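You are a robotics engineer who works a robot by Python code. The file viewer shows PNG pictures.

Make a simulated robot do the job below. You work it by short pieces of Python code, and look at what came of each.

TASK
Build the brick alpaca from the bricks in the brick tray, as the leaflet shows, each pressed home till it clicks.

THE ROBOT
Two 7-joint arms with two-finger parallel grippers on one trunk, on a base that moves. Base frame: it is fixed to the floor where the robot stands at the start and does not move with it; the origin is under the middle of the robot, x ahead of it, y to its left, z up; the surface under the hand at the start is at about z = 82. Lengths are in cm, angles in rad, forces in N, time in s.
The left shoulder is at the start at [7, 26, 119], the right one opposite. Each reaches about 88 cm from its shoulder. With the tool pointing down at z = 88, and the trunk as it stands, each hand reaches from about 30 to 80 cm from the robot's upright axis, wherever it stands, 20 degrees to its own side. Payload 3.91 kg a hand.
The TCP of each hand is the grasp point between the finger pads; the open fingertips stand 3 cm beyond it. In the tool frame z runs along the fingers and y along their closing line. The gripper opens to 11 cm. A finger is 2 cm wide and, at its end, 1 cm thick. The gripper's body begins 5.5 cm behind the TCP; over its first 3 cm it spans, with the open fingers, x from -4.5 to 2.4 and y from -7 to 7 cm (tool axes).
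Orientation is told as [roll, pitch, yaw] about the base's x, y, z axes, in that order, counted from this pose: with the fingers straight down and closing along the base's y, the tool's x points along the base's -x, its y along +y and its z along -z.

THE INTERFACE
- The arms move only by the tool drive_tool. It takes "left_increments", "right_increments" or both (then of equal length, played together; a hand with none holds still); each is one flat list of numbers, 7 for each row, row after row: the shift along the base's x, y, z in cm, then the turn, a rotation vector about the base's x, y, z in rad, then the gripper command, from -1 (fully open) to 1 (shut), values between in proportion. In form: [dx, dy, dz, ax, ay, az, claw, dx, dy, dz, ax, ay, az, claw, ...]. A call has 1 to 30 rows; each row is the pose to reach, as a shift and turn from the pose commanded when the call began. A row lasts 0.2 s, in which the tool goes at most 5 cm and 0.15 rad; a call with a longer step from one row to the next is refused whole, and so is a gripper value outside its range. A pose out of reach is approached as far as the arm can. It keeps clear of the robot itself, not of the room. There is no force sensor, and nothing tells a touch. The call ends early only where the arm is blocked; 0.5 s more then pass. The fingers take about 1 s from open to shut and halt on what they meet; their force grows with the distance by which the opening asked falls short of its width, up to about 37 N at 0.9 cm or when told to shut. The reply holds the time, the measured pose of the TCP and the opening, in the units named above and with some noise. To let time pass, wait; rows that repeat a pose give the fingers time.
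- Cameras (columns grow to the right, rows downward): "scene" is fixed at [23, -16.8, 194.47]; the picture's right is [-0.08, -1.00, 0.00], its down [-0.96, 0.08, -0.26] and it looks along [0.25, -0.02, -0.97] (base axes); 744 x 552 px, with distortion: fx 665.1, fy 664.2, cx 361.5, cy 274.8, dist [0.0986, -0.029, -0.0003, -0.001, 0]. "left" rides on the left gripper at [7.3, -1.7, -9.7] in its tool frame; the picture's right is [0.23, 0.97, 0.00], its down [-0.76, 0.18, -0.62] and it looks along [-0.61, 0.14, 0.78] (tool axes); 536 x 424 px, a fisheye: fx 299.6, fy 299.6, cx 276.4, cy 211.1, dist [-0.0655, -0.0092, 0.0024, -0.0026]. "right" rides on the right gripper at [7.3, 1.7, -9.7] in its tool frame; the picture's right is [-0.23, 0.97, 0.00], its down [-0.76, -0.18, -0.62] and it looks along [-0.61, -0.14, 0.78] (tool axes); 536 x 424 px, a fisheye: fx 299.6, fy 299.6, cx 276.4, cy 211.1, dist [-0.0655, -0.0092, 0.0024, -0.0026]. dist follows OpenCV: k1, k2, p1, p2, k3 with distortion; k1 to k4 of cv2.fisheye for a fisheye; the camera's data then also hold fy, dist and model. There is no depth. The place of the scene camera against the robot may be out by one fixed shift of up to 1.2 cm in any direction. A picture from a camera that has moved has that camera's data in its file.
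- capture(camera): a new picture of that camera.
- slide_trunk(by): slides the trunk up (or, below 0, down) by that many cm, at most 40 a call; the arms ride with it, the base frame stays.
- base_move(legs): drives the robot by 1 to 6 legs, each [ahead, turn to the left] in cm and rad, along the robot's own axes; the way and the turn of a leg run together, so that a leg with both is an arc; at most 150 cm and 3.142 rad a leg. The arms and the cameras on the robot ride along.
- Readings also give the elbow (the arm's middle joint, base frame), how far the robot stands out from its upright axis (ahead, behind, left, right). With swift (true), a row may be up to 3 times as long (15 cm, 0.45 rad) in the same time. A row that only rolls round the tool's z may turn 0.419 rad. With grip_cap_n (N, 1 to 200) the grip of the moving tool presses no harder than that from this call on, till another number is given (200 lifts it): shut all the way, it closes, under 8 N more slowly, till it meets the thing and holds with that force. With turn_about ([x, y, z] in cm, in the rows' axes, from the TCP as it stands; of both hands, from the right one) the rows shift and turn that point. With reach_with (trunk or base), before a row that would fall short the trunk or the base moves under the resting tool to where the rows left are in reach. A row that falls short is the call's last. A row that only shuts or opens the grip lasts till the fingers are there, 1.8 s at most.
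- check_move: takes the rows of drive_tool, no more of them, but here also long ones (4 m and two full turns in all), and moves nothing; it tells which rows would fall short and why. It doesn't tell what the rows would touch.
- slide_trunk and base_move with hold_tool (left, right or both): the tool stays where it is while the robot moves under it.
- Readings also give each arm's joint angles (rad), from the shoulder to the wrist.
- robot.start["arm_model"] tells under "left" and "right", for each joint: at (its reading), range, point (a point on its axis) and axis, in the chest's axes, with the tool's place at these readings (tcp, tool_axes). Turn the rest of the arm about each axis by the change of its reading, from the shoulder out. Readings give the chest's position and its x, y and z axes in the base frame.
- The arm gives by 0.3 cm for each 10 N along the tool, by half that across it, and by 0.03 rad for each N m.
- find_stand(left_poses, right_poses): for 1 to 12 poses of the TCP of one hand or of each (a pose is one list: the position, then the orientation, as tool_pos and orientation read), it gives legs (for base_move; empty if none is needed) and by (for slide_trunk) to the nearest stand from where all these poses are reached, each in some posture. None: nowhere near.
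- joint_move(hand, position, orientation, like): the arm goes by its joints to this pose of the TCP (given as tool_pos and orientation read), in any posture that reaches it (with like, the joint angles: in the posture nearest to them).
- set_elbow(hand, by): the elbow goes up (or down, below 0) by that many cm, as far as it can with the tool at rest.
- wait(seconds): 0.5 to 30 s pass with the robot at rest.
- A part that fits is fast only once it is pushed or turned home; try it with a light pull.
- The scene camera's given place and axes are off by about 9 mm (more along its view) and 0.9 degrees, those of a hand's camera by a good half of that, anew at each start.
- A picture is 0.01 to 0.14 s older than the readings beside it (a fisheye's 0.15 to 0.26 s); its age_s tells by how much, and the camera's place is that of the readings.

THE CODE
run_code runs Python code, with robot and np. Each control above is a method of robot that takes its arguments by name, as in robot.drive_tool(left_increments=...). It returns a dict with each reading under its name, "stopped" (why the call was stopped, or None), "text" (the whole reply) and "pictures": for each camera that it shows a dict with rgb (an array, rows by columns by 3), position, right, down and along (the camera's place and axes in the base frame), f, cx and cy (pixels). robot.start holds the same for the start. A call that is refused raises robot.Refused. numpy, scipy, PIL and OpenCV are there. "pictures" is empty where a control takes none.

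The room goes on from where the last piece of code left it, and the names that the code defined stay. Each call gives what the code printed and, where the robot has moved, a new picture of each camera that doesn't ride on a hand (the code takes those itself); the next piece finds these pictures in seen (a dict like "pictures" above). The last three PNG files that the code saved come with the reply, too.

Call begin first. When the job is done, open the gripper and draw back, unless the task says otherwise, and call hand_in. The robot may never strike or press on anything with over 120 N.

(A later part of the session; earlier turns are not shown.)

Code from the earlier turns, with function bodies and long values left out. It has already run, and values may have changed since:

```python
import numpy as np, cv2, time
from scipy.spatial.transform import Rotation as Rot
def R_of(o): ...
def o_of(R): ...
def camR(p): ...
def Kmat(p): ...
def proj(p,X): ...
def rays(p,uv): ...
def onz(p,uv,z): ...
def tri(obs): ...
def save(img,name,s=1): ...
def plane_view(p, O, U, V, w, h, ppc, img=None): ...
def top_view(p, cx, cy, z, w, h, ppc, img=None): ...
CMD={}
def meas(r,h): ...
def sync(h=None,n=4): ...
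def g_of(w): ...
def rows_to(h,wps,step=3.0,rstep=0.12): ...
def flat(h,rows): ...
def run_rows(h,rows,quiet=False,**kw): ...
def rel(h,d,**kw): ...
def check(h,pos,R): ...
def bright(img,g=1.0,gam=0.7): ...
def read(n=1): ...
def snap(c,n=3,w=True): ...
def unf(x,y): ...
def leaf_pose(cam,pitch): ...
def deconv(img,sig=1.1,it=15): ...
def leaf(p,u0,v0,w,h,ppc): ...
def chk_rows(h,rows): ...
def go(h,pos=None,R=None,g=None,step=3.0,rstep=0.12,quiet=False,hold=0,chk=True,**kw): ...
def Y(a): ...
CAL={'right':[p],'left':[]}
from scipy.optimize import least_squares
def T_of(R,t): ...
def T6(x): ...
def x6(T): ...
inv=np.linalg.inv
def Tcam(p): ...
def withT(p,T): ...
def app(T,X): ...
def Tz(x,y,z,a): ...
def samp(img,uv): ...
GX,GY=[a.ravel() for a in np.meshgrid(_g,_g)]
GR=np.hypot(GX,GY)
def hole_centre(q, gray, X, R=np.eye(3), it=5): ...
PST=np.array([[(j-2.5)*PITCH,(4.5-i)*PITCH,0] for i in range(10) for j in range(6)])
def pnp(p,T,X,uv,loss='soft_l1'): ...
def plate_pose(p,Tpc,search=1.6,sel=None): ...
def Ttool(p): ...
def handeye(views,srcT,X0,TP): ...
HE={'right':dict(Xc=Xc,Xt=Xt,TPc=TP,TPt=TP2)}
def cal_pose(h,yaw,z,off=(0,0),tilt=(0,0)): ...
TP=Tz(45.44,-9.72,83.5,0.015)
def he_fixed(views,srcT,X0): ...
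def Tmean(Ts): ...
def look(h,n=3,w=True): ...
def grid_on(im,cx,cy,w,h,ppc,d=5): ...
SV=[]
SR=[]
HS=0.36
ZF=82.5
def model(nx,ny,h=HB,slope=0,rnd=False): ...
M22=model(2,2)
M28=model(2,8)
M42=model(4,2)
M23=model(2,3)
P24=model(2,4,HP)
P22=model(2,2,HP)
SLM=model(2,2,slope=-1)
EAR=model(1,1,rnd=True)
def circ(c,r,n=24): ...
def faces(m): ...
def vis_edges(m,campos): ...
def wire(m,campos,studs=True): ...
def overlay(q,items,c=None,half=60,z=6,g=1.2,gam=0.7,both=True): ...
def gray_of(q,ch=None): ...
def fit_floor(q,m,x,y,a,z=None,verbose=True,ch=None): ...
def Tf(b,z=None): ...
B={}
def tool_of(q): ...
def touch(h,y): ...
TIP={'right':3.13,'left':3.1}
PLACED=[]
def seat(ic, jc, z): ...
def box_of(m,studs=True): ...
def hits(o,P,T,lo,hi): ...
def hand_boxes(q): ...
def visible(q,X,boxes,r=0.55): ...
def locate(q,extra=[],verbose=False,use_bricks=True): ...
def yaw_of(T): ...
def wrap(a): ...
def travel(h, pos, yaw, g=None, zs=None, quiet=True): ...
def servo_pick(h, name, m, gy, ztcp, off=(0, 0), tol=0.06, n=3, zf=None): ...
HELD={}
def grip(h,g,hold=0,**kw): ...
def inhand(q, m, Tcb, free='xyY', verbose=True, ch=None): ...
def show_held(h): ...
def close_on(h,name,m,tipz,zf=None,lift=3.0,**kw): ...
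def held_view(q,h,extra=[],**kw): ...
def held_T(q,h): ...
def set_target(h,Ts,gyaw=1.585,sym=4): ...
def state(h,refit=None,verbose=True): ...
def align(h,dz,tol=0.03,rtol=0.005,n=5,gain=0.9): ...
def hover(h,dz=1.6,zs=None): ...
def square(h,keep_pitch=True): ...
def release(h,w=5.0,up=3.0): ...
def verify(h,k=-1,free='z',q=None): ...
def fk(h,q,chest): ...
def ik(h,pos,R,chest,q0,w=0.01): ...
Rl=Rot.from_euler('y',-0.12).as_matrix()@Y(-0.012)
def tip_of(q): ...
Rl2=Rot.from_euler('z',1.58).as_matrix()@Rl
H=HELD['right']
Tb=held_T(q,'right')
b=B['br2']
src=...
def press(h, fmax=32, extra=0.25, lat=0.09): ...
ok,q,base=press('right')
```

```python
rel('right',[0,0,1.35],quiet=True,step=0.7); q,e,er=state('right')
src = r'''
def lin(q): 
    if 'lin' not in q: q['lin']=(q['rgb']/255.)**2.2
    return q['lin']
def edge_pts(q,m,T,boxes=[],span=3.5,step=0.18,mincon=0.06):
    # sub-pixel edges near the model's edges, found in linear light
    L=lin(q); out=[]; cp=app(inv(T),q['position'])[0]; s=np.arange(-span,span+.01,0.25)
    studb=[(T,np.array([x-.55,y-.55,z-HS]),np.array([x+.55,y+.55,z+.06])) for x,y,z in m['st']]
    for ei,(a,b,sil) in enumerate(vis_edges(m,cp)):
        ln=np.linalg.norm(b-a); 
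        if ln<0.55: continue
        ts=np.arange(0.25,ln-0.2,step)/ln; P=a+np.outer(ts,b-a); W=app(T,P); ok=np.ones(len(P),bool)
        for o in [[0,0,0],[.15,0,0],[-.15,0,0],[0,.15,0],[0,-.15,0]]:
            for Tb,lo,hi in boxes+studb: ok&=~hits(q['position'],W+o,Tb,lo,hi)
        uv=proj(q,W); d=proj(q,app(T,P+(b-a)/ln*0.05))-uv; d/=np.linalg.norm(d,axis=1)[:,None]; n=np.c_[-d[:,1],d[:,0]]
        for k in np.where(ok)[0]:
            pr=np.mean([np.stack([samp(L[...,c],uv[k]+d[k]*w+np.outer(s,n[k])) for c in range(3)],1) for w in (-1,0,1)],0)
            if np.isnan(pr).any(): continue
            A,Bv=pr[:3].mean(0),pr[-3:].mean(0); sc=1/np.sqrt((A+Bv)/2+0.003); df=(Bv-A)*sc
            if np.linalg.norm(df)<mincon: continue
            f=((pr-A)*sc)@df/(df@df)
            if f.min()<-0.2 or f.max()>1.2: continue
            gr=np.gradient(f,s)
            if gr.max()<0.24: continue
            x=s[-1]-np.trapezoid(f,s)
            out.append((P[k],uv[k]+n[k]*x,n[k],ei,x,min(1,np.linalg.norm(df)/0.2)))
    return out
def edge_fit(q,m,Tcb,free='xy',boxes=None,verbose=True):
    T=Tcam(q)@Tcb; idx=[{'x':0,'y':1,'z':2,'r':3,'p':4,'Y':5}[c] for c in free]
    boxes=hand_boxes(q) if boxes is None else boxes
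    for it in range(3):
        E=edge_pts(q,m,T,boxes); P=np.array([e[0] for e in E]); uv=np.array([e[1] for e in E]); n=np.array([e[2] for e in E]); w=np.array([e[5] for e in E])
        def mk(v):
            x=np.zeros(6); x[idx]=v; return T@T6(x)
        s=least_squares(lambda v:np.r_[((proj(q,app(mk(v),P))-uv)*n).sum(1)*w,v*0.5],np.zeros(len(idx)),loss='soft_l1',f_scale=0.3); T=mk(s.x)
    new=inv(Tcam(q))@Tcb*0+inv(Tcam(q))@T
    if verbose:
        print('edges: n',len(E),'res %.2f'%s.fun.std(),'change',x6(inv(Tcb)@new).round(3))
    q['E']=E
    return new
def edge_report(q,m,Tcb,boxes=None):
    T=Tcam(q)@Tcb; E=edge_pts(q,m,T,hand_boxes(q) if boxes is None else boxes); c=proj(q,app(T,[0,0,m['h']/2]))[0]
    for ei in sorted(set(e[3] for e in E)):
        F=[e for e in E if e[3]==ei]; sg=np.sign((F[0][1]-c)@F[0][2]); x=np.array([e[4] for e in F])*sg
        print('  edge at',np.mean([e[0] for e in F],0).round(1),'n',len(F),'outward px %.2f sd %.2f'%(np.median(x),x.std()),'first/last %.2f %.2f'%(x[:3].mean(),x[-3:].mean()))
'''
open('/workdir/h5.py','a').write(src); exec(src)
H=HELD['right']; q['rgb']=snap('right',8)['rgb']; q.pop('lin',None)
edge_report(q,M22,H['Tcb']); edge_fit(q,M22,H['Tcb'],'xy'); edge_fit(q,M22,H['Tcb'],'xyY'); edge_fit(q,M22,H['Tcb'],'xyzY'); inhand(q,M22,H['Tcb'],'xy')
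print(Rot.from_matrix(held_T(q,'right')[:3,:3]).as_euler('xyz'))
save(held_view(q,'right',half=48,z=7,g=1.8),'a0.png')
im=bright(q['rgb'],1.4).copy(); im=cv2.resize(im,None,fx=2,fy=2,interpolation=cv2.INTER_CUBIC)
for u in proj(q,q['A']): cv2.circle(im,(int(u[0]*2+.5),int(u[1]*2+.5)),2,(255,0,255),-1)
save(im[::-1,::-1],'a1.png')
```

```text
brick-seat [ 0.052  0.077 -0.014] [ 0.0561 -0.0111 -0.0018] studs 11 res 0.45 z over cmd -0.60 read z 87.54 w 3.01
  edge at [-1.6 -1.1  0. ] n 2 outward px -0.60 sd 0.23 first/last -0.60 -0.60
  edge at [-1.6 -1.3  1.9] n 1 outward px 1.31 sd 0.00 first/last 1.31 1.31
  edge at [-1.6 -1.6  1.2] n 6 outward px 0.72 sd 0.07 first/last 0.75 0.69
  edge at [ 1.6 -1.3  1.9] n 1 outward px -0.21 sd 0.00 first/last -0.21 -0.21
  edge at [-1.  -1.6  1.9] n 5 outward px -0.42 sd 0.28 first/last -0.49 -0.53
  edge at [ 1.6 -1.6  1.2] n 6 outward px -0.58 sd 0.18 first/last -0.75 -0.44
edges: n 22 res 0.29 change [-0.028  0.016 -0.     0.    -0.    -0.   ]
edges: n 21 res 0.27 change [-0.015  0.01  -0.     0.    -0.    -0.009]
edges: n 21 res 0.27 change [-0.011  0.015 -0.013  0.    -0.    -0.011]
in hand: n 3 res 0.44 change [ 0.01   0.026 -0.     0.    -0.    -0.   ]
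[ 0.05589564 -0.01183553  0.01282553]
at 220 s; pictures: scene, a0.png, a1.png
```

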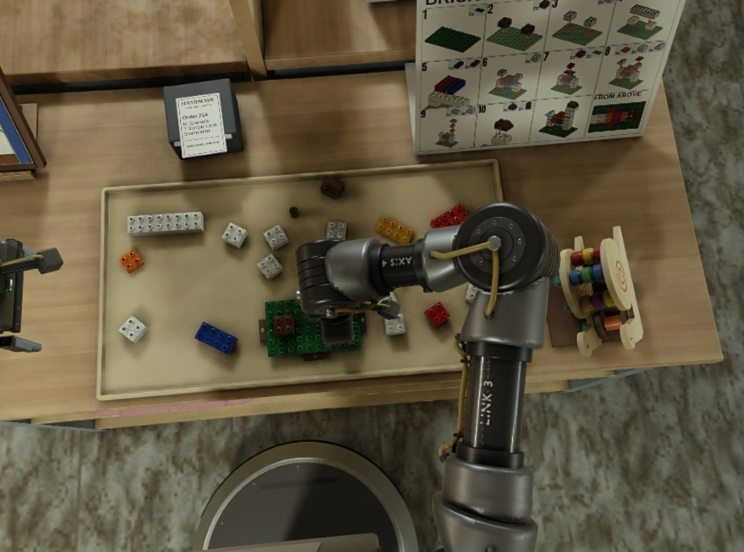

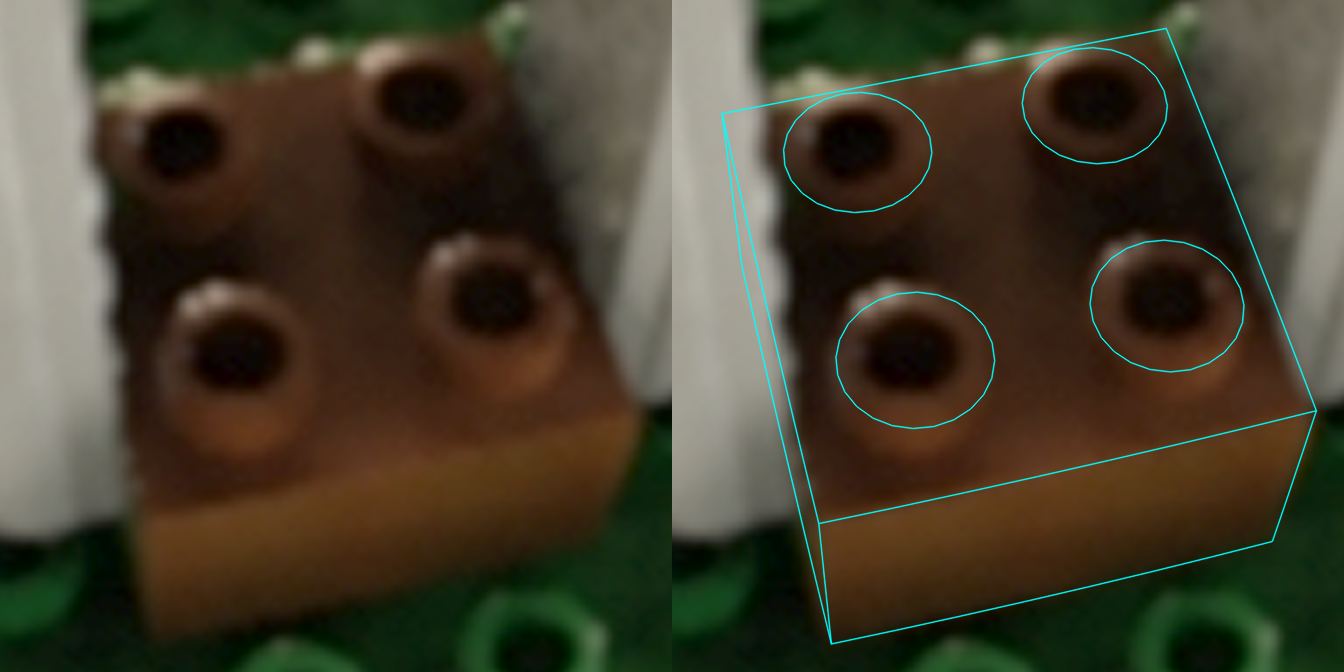

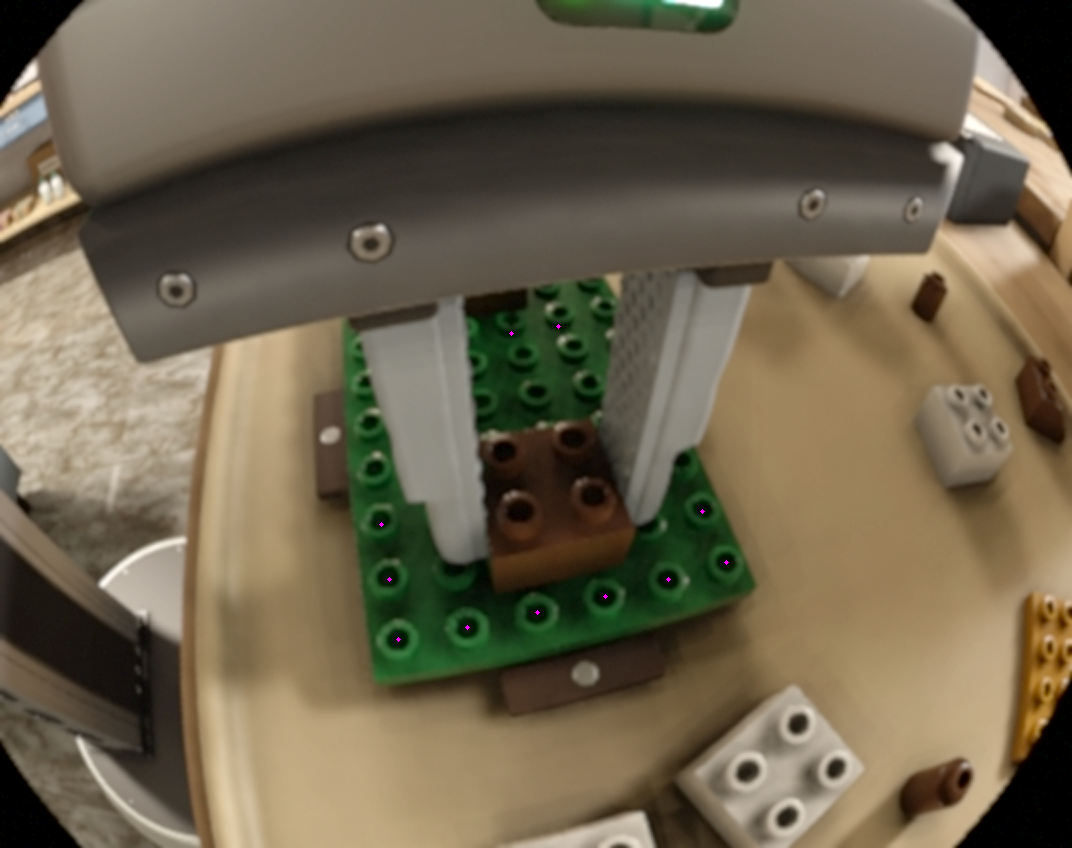

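```python
src = r'''
def hand_boxes(q):
    Tt=tool_of(q); w=q['w']/2
    return [(Tt,np.array([-1.05,w-.03,0.8]),np.array([1.05,w+1.0,3.1])),(Tt,np.array([-1.05,-w-1.0,0.8]),np.array([1.05,-w+.03,3.1])),
            (Tt,np.array([-1.1,w-.03,-6]),np.array([1.1,w+1.5,1.1])),(Tt,np.array([-1.1,-w-1.5,-6]),np.array([1.1,-w+.03,1.1])),
            (Tt,np.array([-4.5,-7.5,-9]),np.array([2.4,7.5,-5.3]))]
_ring=circ([0,0,0],0.39,10)[:-1]; _core=np.vstack([[0,0,0],circ([0,0,0],0.12,4)[:-1]])
def stud_score(q,g,X,D):
    def at(o):
        P=D[:,None,None]+X[None,:,None]+o[None,None]; return samp(g,proj(q,P.reshape(-1,3))).reshape(len(D),len(X),-1)
    r=np.median(at(_ring),2); c=at(_core).mean(2); return np.nan_to_num((r-c)/(r+8)).mean(1)
def locate(q,extra=[],verbose=False,use_bricks=True):
    q0=q; X=[app(TP,PST)]; isb=[np.zeros(60,bool)]
    if use_bricks:
        X+=[app(T,m['st']) for n,T,m in PLACED]
    X=np.vstack(X); g=gray_of(q); Xt=HE[q['hand']]['Xt']; Tt0=tool_of(q0)
    def boxes(q): return [(T,)+box_of(m) for n,T,m in PLACED]+hand_boxes(q)+[(Tcam(q)@Tcb,)+box_of(m) for Tcb,m in extra]
    V=X[visible(q,X,boxes(q),0.5)]
    if len(V)<4: print('only',len(V),'studs in view'); q=dict(q0); q['n']=0; return q
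    d=np.arange(-0.36,0.361,0.06); D=np.array([[i,j,k] for i in d for j in d for k in (-0.12,0,0.12)])
    sc=stud_score(q,g,V,D); q=withT(q0,T_of(np.eye(3),-D[sc.argmax()])@Tcam(q0)); x0=x6(inv(Tt0)@tool_of(q))
    for k in range(3):
        A=[];uv=[]
        for P in X[visible(q,X,boxes(q),0.46)]:
            Xc,con=hole_centre(q,g,P,it=4)
            if Xc is None or con<0.2 or np.linalg.norm(Xc-P)>(0.16,0.1,0.08)[k]: continue
            A.append(P); uv.append(proj(q,Xc)[0])
        A=np.array(A); uv=np.array(uv)
        if len(A)<4: print('only',len(A),'studs seen'); q=dict(q0); q['n']=0; return q
        wt=np.ones(len(A))
        for j in range(3):
            f=lambda x:np.r_[((proj(withT(q,Tt0@T6(x)@Xt),A)-uv)*wt[:,None]).ravel()/0.25,x[:3]/0.12,x[3:]/0.003]
            x0=least_squares(f,x0).x; q=withT(q0,Tt0@T6(x0)@Xt); r=np.linalg.norm(proj(q,A)-uv,axis=1); wt=1/np.sqrt(1+(r/0.4)**2)
    q['n']=len(A); q['res']=(proj(q,A)-uv).std(); q['A']=A; q['shift']=x0
    if verbose: print('studs',len(A),'res %.2f'%q['res'],'shift',x0.round(3))
    return q
def dots(q):
    im=cv2.resize(bright(q['rgb'],1.4),None,fx=2,fy=2,interpolation=cv2.INTER_CUBIC)
    for u in proj(q,q['A']): cv2.circle(im,(int(u[0]*2+1),int(u[1]*2+1)),2,(255,0,255),-1)
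    return im[::-1,::-1]
'''
open('/workdir/h5.py','a').write(src); exec(src)
t0=time.time(); q,e,er=state('right'); print(q['shift'].round(3),time.time()-t0)
save(dots(q),'a1.png')
```

```text
only 3 studs seen
  brick-seat [-0.018 -0.002  0.662] [-0.0072 -0.0022 -0.0052] studs 0 res 9.00 z over cmd 0.08 read z 87.52 w 3.01
Traceback (most recent call last):
  File "code41", line 44, in <module>
    t0=time.time(); q,e,er=state('right'); print(q['shift'].round(3),time.time()-t0)
                                                 ~^^^^^^^^^
KeyError: 'shift'
at 220 s; pictures: scene
```

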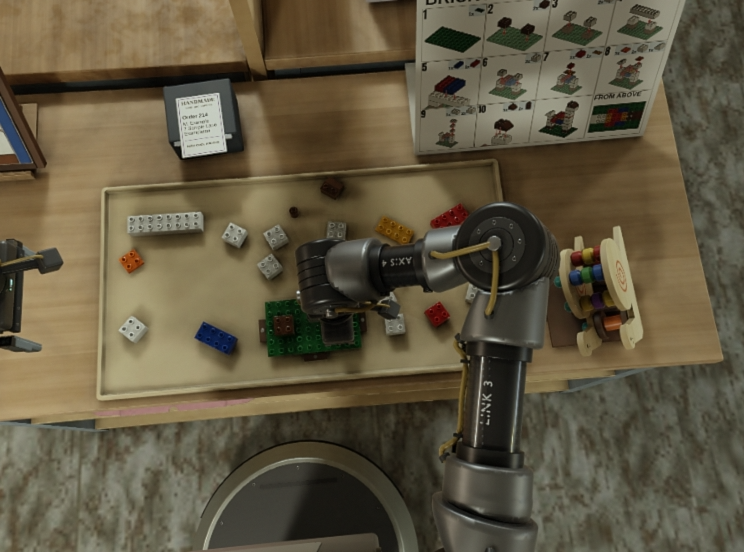

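```python
q=look('right',5); X=app(TP,PST); g=gray_of(q)
bx=[(T,)+box_of(m) for n,T,m in PLACED]+hand_boxes(q)+[(Tcam(q)@H['Tcb'],)+box_of(M22)]
v=visible(q,X,bx,0.46); print(v.sum())
for P in X[v]:
    Xc,con=hole_centre(q,g,P); print(app(inv(TP),P)[0].round(1),None if Xc is None else (Xc-P).round(2),round(con,2))
save(overlay(q,[(np.eye(4),[circ(P,0.48) for P in X[v]]),(np.eye(4),[circ(P,0.48) for P in X[~v]])],c=app(TP,[0,-4,1])[0],half=120,z=3,g=1.6),'a1.png')
```

```text
14
[0.8 2.4 0. ] [-0.06  0.15  0.  ] 0.66
[2.4 2.4 0. ] [0.04 0.09 0.  ] 0.8
[0.8 0.8 0. ] [-0.12  0.09  0.  ] 0.74
[2.4 0.8 0. ] [0.02 0.02 0.  ] 0.85
[-4.  -2.4  0. ] [-0.09 -0.03  0.  ] 0.42
[-4. -4.  0.] [-0.15  0.44  0.  ] 0.83
[-4.  -5.6  0. ] [-0.17  0.37  0.  ] 0.84
[ 4.  -5.6  0. ] [0.3  0.29 0.  ] 0.9
[-4.  -7.2  0. ] [-0.19  0.26  0.  ] 0.91
[-2.4 -7.2  0. ] [-0.08  0.25  0.  ] 0.89
[-0.8 -7.2  0. ] [0.01 0.22 0.  ] 0.91
[ 0.8 -7.2  0. ] [0.11 0.23 0.  ] 0.93
[ 2.4 -7.2  0. ] [0.2  0.22 0.  ] 0.93
[ 4.  -7.2  0. ] [0.31 0.21 0.  ] 0.91
at 221 s; pictures: scene, a1.png
```

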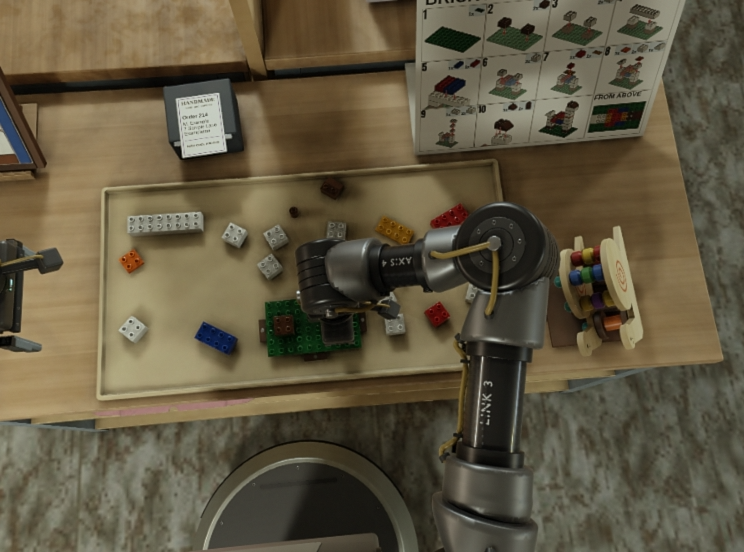

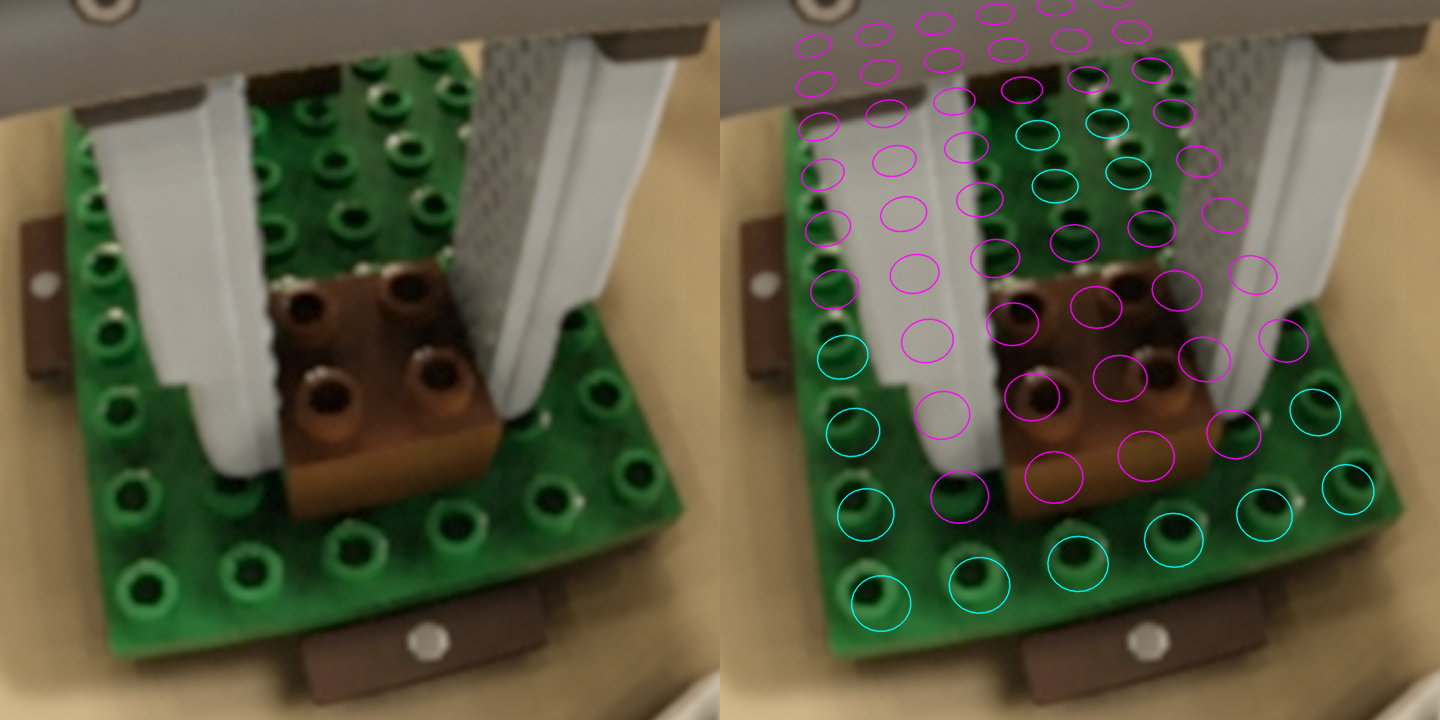

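```python
TP_home=TP.copy()
def plate_now(q,T0,extra=[]):
    # free 6-DoF pose of the plate with all that stands on it
    D=T0@inv(TP); qq=withT(q,inv(D)@Tcam(q)); X=np.vstack([app(TP,PST)]+[app(T,m['st']) for n,T,m in PLACED]); g=gray_of(q)
    for k in range(4):
        bx=[(T,)+box_of(m) for n,T,m in PLACED]+hand_boxes(qq)+[(Tcam(qq)@Tcb,)+box_of(m) for Tcb,m in extra]
        A=[];uv=[]
        for P in X[visible(qq,X,bx,0.42)]:
            Xc,con=hole_centre(qq,g,P,it=4)
            if Xc is None or con<0.3 or np.linalg.norm(Xc-P)>(0.35,0.2,0.1,0.08)[k]: continue
            A.append(P); uv.append(proj(qq,Xc)[0])
        T,res=pnp(q,Tcam(qq),np.array(A),np.array(uv)); qq=withT(q,T)
    Tn=Tcam(q)@inv(Tcam(qq))@TP; qq['A']=np.array(A)
    print('plate: n',len(A),'res %.2f'%res.std(),'against home',x6(inv(TP_home)@Tn).round(3)); return Tn,qq
piv=T_of(np.eye(3),[0,8,-1.0]); T0=TP@piv@T6([0,0,0,-0.053,0,0])@inv(piv)
Tn,qq=plate_now(q,T0,[(H['Tcb'],M22)])
print('brick on plate',x6(inv(H['T'])@held_T(qq,'right')).round(3))
for c in ([0,-8,-1],[0,8,-1],[4.8,0,-1],[-4.8,0,-1]): print(c,(app(inv(TP)@Tn,c)[0]-c).round(2))
save(dots(qq),'a1.png')
```

```text
plate: n 13 res 0.15 against home [-0.018 -0.039  0.776  0.     0.    -0.008]
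brick on plate [ 0.037  0.037 -0.119 -0.007 -0.003  0.002]
[0, -8, -1] [-0.08 -0.04  0.77]
[0, 8, -1] [ 0.04 -0.04  0.78]
[4.8, 0, -1] [-0.02 -0.08  0.77]
[-4.8, 0, -1] [-0.02 -0.    0.78]
at 221 s; pictures: a1.png
```

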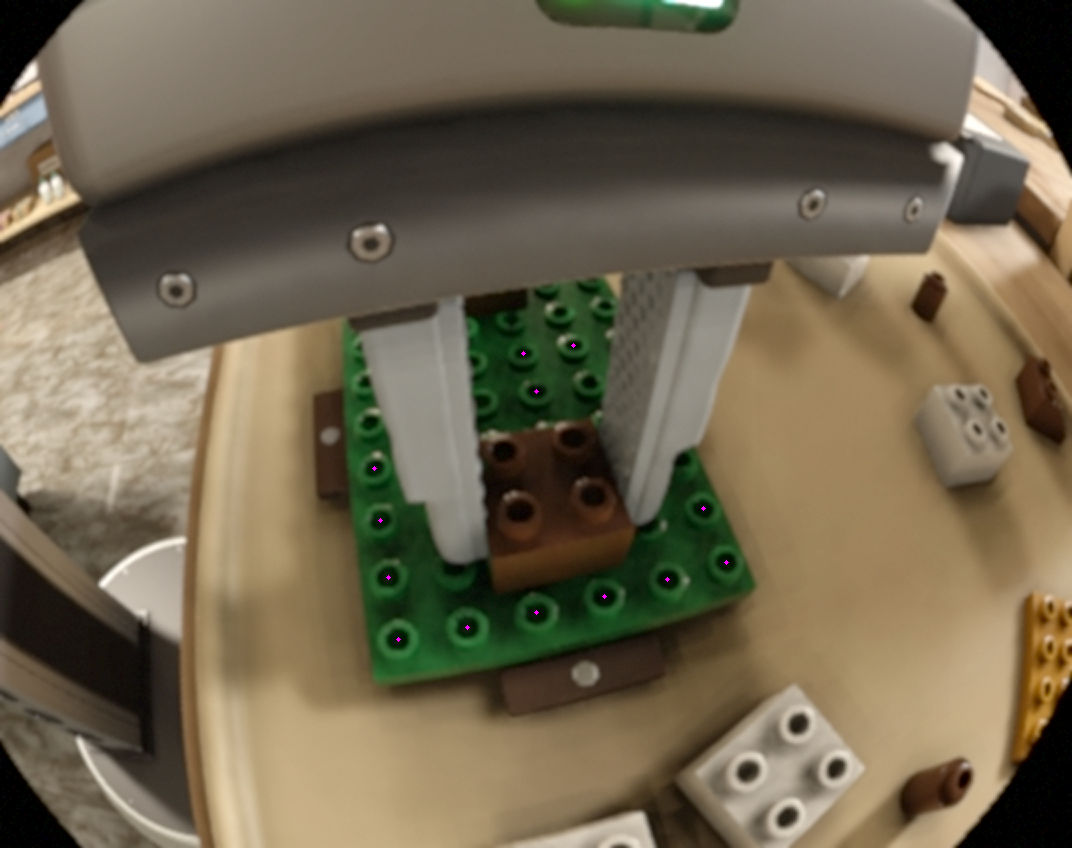

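```python
def screw_uv(q,X):
    g=q['rgb'].astype(float)[...,2]; X=np.array(X,float)
    for k in range(5):
        v=samp(g,proj(q,X+np.c_[GX,GY,0*GX]))
        if np.isnan(v[GR<0.55]).any(): return None
        bg=np.median(v[(GR>0.42)&(GR<0.55)]); hi=np.percentile(v[GR<0.4],70)
        if hi-bg<12: return None
        w=np.clip((v-bg)/(hi-bg)-0.4,0,0.3)*(GR<0.5); X=X+[w@GX/w.sum(),w@GY/w.sum(),0]
    return proj(q,X)[0]
SCR=[]
for X0 in ([0,-8.65,-0.45],[0,8.65,-0.45],[-5.45,0,-0.45],[5.45,0,-0.45]):
    obs=[]
    for c in CAL['left']+CAL['right']:
        qq_=withT(c,c['Tpc']); u=screw_uv(qq_,X0)
        if u is not None: obs.append((qq_,u))
    for it in range(3):
        X,e=tri(obs); r=np.linalg.norm(e,axis=1); obs=[o for o,x in zip(obs,r) if x<max(0.6,np.median(r)*1.8)]
    X,e=tri(obs); SCR.append(X); print(X.round(3),len(obs),np.std(e).round(2))
SCR=np.array(SCR)
def nest_fix(q):
    # shift of the picture's camera (x,y) so that the screws fall where they are
    ds=[]
    for X in app(TP_home,SCR):
        if not visible(q,X[None],hand_boxes(q),0.5)[0]: continue
        u=screw_uv(q,X)
        if u is not None: ds.append((X,u))
    s=least_squares(lambda d:np.r_[np.concatenate([proj(withT(q,T_of(np.eye(3),d)@Tcam(q)),X)[0]-u for X,u in ds])/0.3,d/0.08],np.zeros(3))
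    print('screws',len(ds),'shift',s.x.round(3),s.fun[:-3].round(1)); return withT(q,T_of(np.eye(3),s.x)@Tcam(q))
qn=nest_fix(q); Tn,qq=plate_now(qn,Tn,[(H['Tcb'],M22)])
save(bright(top_view(withT(CAL['left'][1],CAL['left'][1]['Tpc']),0,0,-0.4,20,14,65),1.5),'a0.png')
```

```text
[ 0.002 -8.671 -0.445] 24 0.18
[ 0.001  8.67  -0.449] 20 0.24
[-5.519  0.026 -0.504] 21 0.21
[ 5.476  0.005 -0.484] 24 0.2
screws 2 shift [ 0.004  0.018 -0.052] [-0.3  0.6  0.4 -0.8]
plate: n 13 res 0.15 against home [-0.014 -0.022  0.724  0.     0.    -0.008]
at 221 s; pictures: a0.png
```

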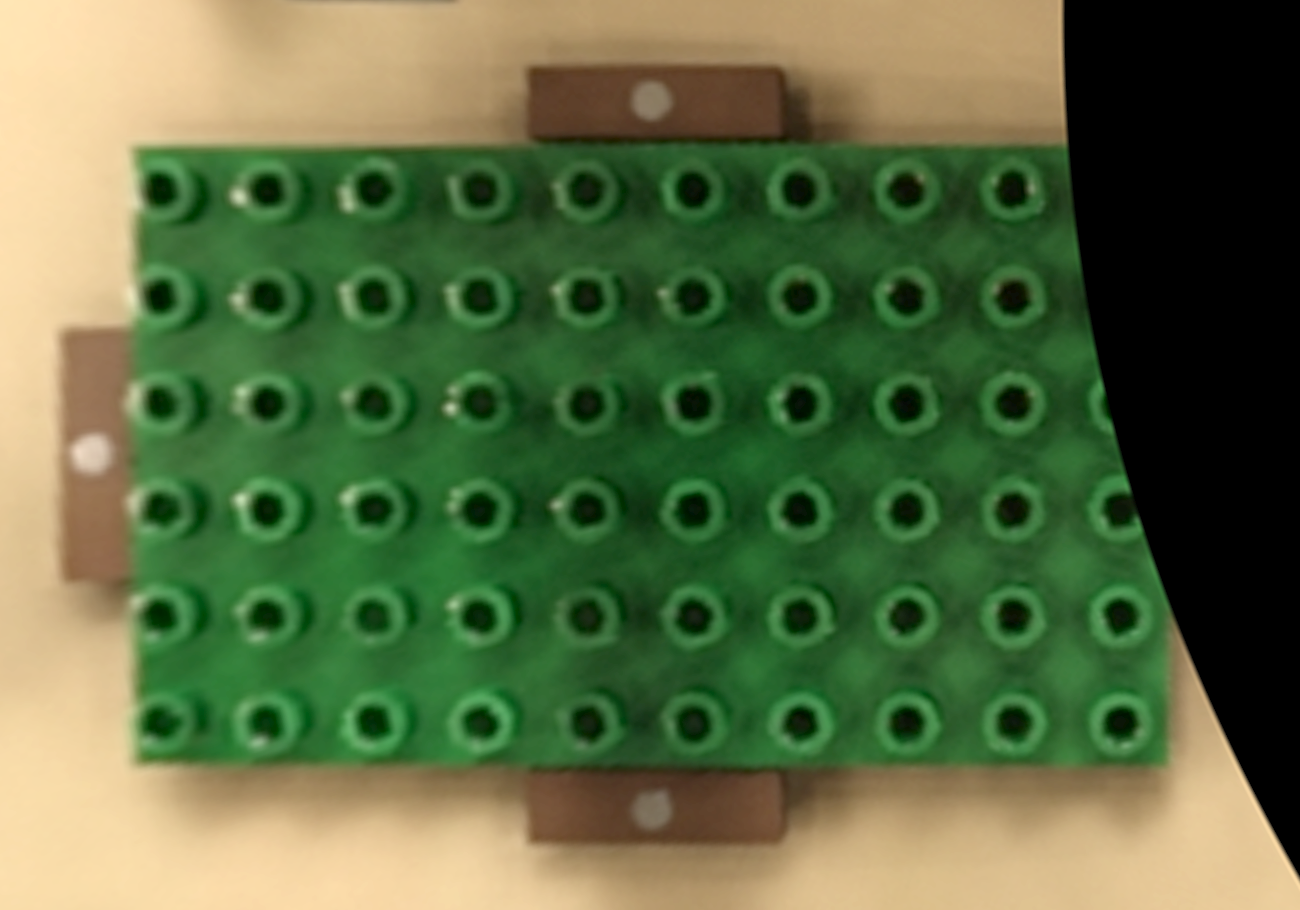

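```python
dR=Rot.from_euler('z',0.006).as_matrix(); c=TP_home[:3,3]
go('right',c+dR@(CMD['right'][0]-c)+[0.01,0.02,0],dR@CMD['right'][1],quiet=True)
for d in (0,0.2,0.2,0.2,0.2):
    if d: rel('right',[0,0,-d],quiet=True)
    q=look('right'); qn=nest_fix(q); Tg=Tcam(qn)@inv(Tcam(qq))@TP
    Tn,qq=plate_now(qn,Tg,[(H['Tcb'],M22)]); print('   z over cmd %.2f'%(tool_of(qn)[2,3]-CMD['right'][0][2]))
save(dots(qq),'a1.png')
```

```text
screws 2 shift [-0.02   0.045 -0.072] [ 0.5 -0.  -0.6 -0. ]
plate: n 13 res 0.15 against home [-0.05  -0.033  0.734  0.006  0.001  0.003]
   z over cmd 0.00
screws 2 shift [ 0.083 -0.027 -0.055] [-0.2  0.3 -0.  -0.4]
plate: n 13 res 0.16 against home [-0.026 -0.034  0.558  0.006  0.003  0.003]
   z over cmd 0.03
screws 2 shift [-0.049 -0.037 -0.099] [ 0.5 -0.2 -0.6 -0. ]
plate: n 13 res 0.14 against home [-0.008 -0.041  0.343  0.005  0.002  0.003]
   z over cmd 0.01
screws 2 shift [ 0.024 -0.007 -0.042] [-0.1  0.3  0.1 -0.4]
plate: n 13 res 0.12 against home [-0.002 -0.058  0.134  0.005  0.     0.002]
   z over cmd 0.00
screws 2 shift [-0.069 -0.022  0.002] [-0.4  0.5  0.8 -0.6]
plate: n 13 res 0.13 against home [ 0.018 -0.046  0.04   0.007 -0.001  0.001]
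   z over cmd 0.10
at 226 s; pictures: scene, a1.png
```

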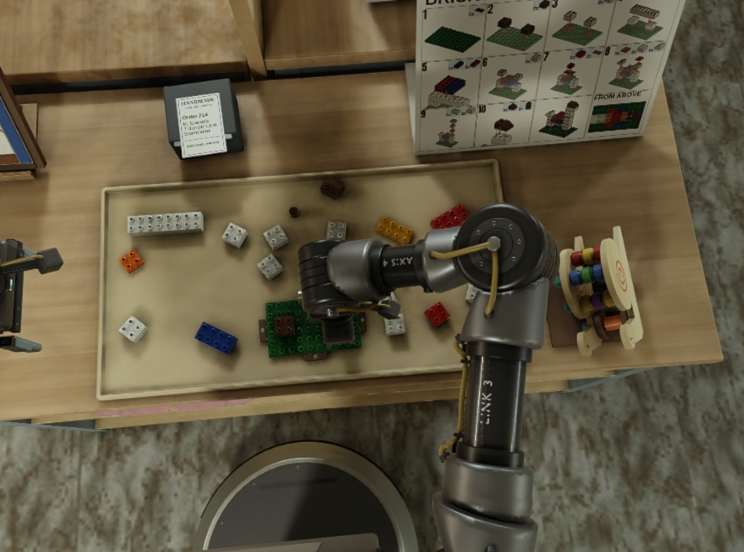

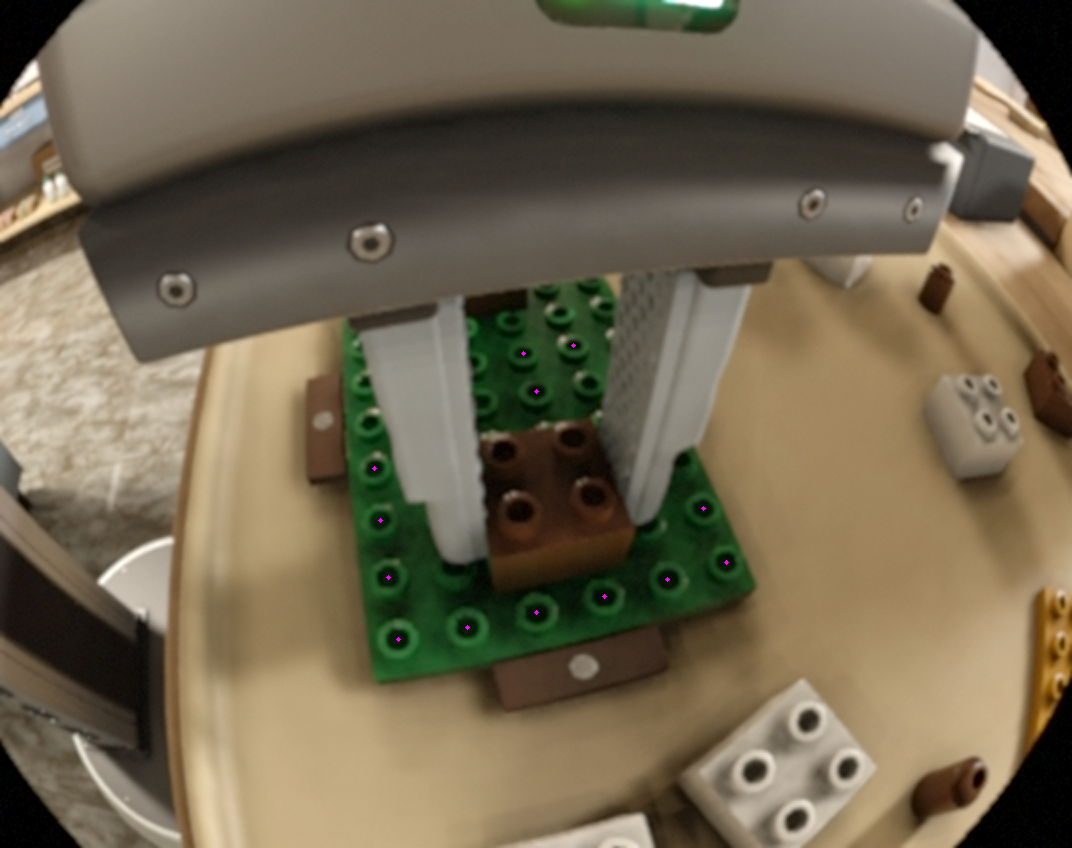

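```python
rel('right',[0,0,-0.4],quiet=True); q=look('right'); qn=nest_fix(q); Tn,qq=plate_now(qn,Tcam(qn)@inv(Tcam(qq))@TP,[(H['Tcb'],M22)])
rel('right',[0,0,0.4],quiet=True)
release('right',up=3); go('right',[45.4,-9,92],Y(1.585),g=-1)
q=look('right',5); qn=nest_fix(q); Tn,qq=plate_now(qn,TP)
verify('right',0,'xyz',q); ql=verify('right',1,'xyz',q); verify('right',0,'z',q); verify('right',1,'z',q)
save(overlay(ql,[(PLACED[1][1],M22),(PLACED[0][1],M22)],c=app(TP,[0,0,1])[0],half=120,z=3,g=1.6),'a1.png')
```

```text
screws 2 shift [-0.063 -0.013 -0.012] [-0.4  0.5  0.7 -0.7]
plate: n 13 res 0.13 against home [ 0.005 -0.036  0.017  0.005 -0.     0.001]
right at [45.44 -9.05 92.06] [-0.002 -0.003  1.592] w 10.96 err [ 0.04 -0.05  0.06] [ 0.003 -0.002  0.007] t 229.8
screws 3 shift [0.025 0.037 0.   ] [ 0.3 -0.2 -0.2 -0.1 -0.1  0.5]
plate: n 48 res 0.23 against home [ 0.012 -0.066  0.006  0.003 -0.     0.002]
check br1 studs 44 in hand: n 4 res 0.10 change [-0.002 -0.069  0.119 -0.     0.    -0.   ]
check br2 studs 43 in hand: n 4 res 0.14 change [-0.002 -0.008  0.031  0.    -0.     0.   ]
check br1 studs 44 in hand: n 4 res 0.14 change [ 0.    -0.     0.024 -0.     0.    -0.   ]
check br2 studs 43 in hand: n 4 res 0.15 change [ 0.    -0.    -0.001  0.    -0.     0.   ]
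at 230 s; pictures: scene, a1.png
```

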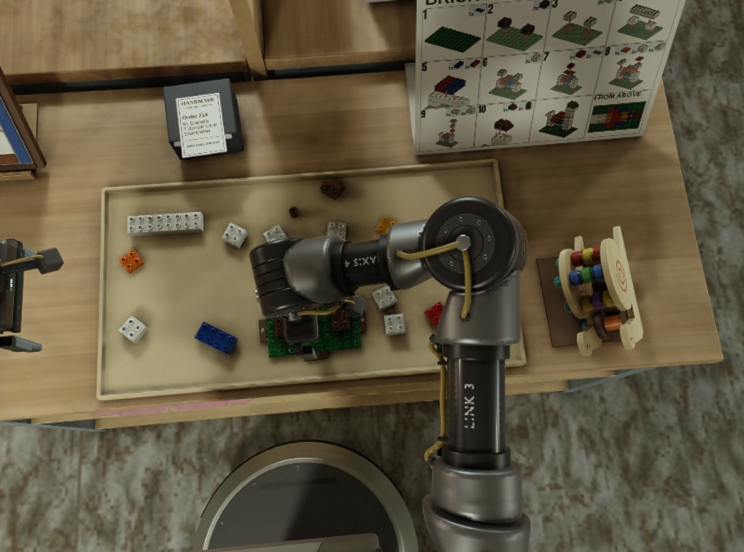

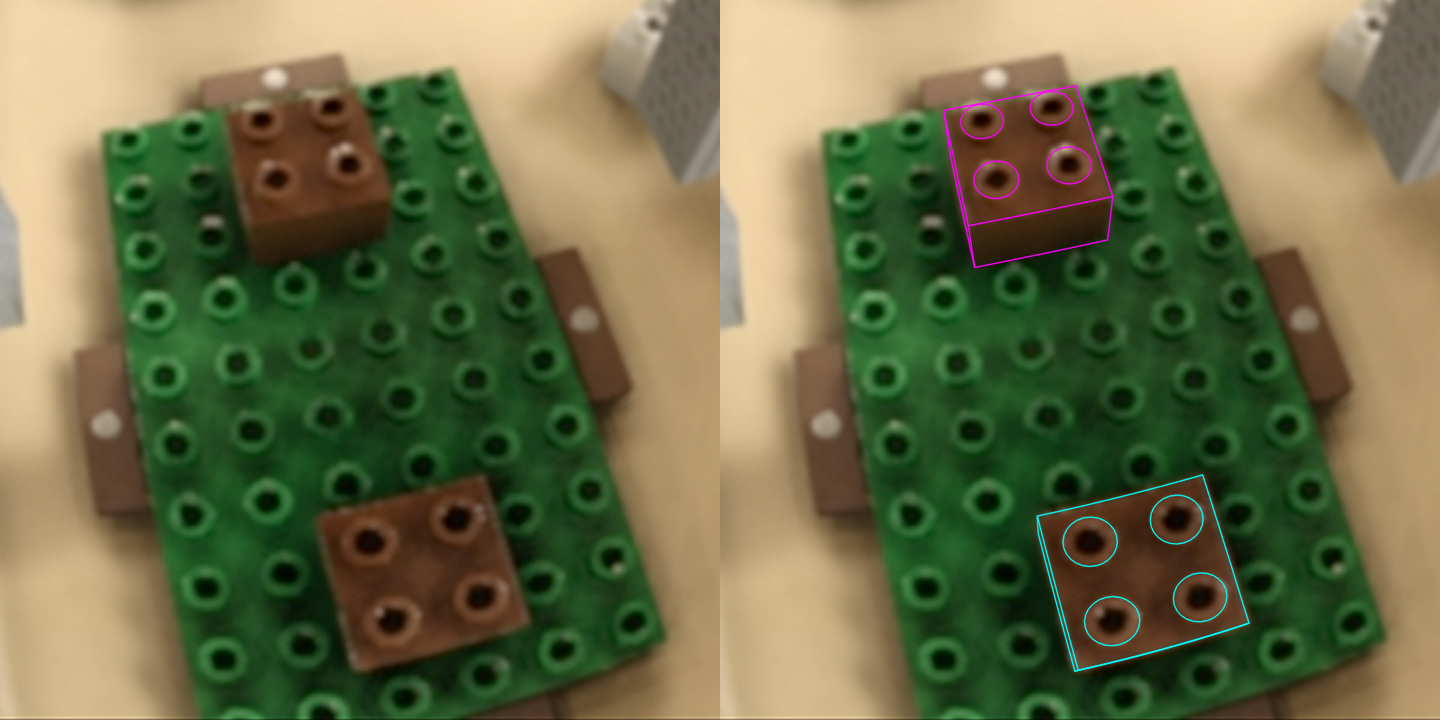

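```python
B['blue']=fit_floor(SV[2],M42,44.53,6.74,1.02)
travel('right',[46,-33,95],1.57,g=g_of(8)); q=look('right')
save(grid_on(bright(top_view(q,46,-35,84.78,16,16,50),1.2),46,-35,16,16,50,1),'a0.png'); SR.append(q)
```

```text
fit x 44.52 y 6.70 yaw 1.029 score 0.36 n 4/8 res 0.001 scale 1.001
at 234 s; pictures: scene, a0.png
```

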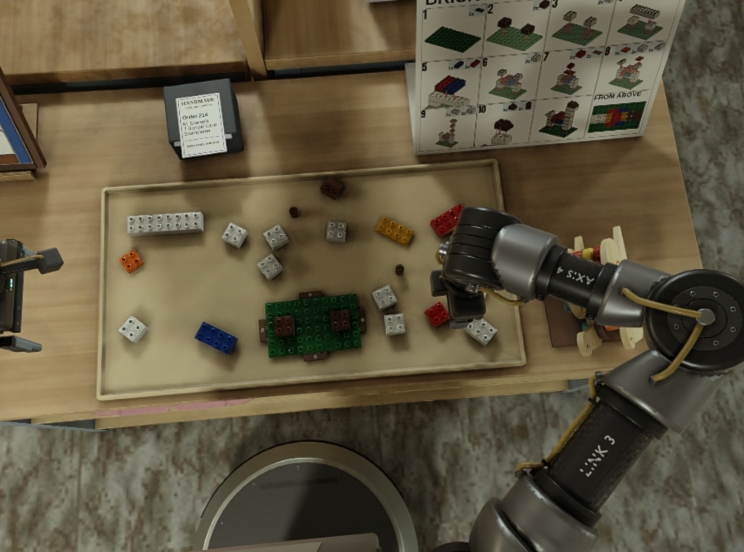

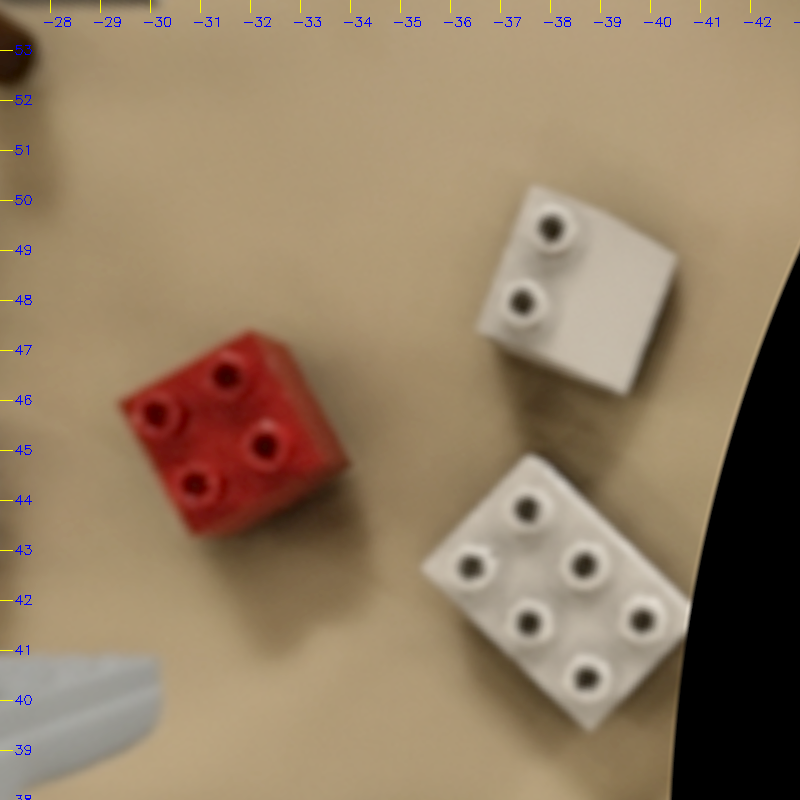

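```python
B['wsl']=fit_floor(q,SLM,48.42,-38.46,-0.37); B['w23']=fit_floor(q,M23,42.1,-38.1,-0.78)
MOD=dict(w1=M22,w2=M22,w3=M22,w4=M22,w5=M22,w6=M22,w7=M22,r22=M22,long=M28,red=M42,blue=M42,yel=P24,ora=P22,e1=EAR,e2=EAR,bsl=SLM,wsl=SLM,w23=M23)
src = r'''
def clearance(name,gy,w,off=(0,0)):
    b=B[name]; c=app(Tf(b),[off[0],off[1],0])[0]; R=Y(b[2]+gy); pts=[]
    for s in (-1,1):
        for u in np.linspace(-1,1,9):
            for v in (0,0.55,1.1): pts.append(c+R@[u,s*(w/2+v),0])
    pts=np.array(pts); out=[]; done=[p[0] for p in PLACED]
    for n,m in list(MOD.items())+[('plate',None)]:
        if n==name or n in done: continue
        T,half=(TP,np.array([6.0,9.2])) if m is None else (Tf(B[n]),np.array([m['nx'],m['ny']])*.8)
        d=np.linalg.norm(np.maximum(np.abs(app(inv(T),pts)[:,:2])-half,0),axis=1).min(); out.append((round(d,2),n))
    out.append((round(min(72.3-pts[:,0].max(),pts[:,0].min()-37.3,pts[:,1].min()+44.6,24.3-pts[:,1].max()),2),'rim'))
    out.sort(); return [(float(a),n) for a,n in out[:2]]
def pick(h,name,gy,w,tipz=0.62,off=(0,0),zs=None,**kw):
    m=MOD[name]; b=B[name]; cl=clearance(name,gy,w,off); print('clearance',cl)
    if cl[0][0]<0.25: raise RuntimeError('too tight')
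    c=app(Tf(b),[off[0],off[1],0])[0]; travel(h,[c[0],c[1],89.0],b[2]+gy,g=g_of(w),zs=zs)
    servo_pick(h,name,m,gy,88.6 if m['h']>1 else 87.6,off,tol=0.08)
    return close_on(h,name,m,tipz,**kw)
'''
open('/workdir/h5.py','a').write(src); exec(src)
q=pick('right','w7',np.pi,4.6); H=HELD['right']
square('right'); show_held('right')
q['rgb']=snap('right',8)['rgb']; q.pop('lin',None)
edge_report(q,M22,H['Tcb']); inhand(q,M22,H['Tcb'],'xyzY'); edge_fit(q,M22,H['Tcb'],'xyzY'); edge_fit(q,M22,H['Tcb'],'xy')
save(held_view(q,'right',half=48,z=7,g=1.0),'a0.png')
```

```text
fit x 48.38 y -38.48 yaw -0.376 score 0.76 n 2/2 res 0.002 scale 0.996
fit x 42.11 y -38.14 yaw -0.767 score 0.75 n 6/6 res 0.004 scale 1.002
clearance [(1.51, 'plate'), (1.88, 'w6')]
fit x 44.32 y -23.84 yaw 0.019 score 0.53 n 4/4 res 0.009 scale 0.995
  err [ 0.07  0.1  -0.41] [ 0.005 -0.001 -0.01 ]
fit x 44.25 y -23.82 yaw 0.029 score 0.53 n 4/4 res 0.008 scale 1.006
  err [ 0.02 -0.   -0.07] [-0.003 -0.002  0.007]
TCP z 86.19 (aim 86.25)
fit x 44.26 y -23.76 yaw 0.023 score 0.47 n 4/4 res 0.012 scale 1.005
width 3.07 TCP z 86.18
fit x 44.28 y -23.78 yaw 0.023 score 0.49 n 4/4 res 0.005 scale 1.006
held w7 in tool axes [-0.091 -0.01   3.683] angles [-0.0028 -0.0017 -3.1406]
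in hand: n 4 res 0.13 change [ 0.001 -0.002  0.    -0.    -0.     0.005]
held w7 in tool axes [-0.09  -0.008  3.683] angles [-0.0028 -0.0016 -3.1355]
in hand: n 4 res 0.10 change [ 0.038 -0.012  0.057 -0.    -0.    -0.001]
held w7 in tool axes [-0.09  -0.014  3.683] angles [-0.     -0.0016  3.1416]
  edge at [1.6 0.  0. ] n 16 outward px -0.92 sd 0.05 first/last -0.88 -0.92
  edge at [1.6 1.6 1. ] n 9 outward px -1.02 sd 0.03 first/last -1.00 -1.01
  edge at [ 1.6 -0.1  1.9] n 15 outward px -1.50 sd 0.20 first/last -1.52 -1.39
  edge at [ 1.6 -1.6  1. ] n 9 outward px 0.84 sd 0.05 first/last 0.86 0.81
  edge at [1.4 1.6 1.9] n 1 outward px -0.34 sd 0.00 first/last -0.34 -0.34
  edge at [ 1.4 -1.6  1.9] n 1 outward px 1.23 sd 0.00 first/last 1.23 1.23
  edge at [-1.6  0.1  1.9] n 1 outward px 0.43 sd 0.00 first/last 0.43 0.43
  edge at [ 1.2 -1.6  0. ] n 3 outward px -0.02 sd 0.30 first/last -0.02 -0.02
in hand: n 4 res 0.12 change [ 0.04  -0.014  0.06   0.    -0.     0.005]
edges: n 55 res 0.25 change [-0.031 -0.033  0.068  0.     0.    -0.001]
edges: n 55 res 0.27 change [-0.061 -0.025  0.     0.     0.     0.   ]
at 245 s; pictures: scene, a0.png
```

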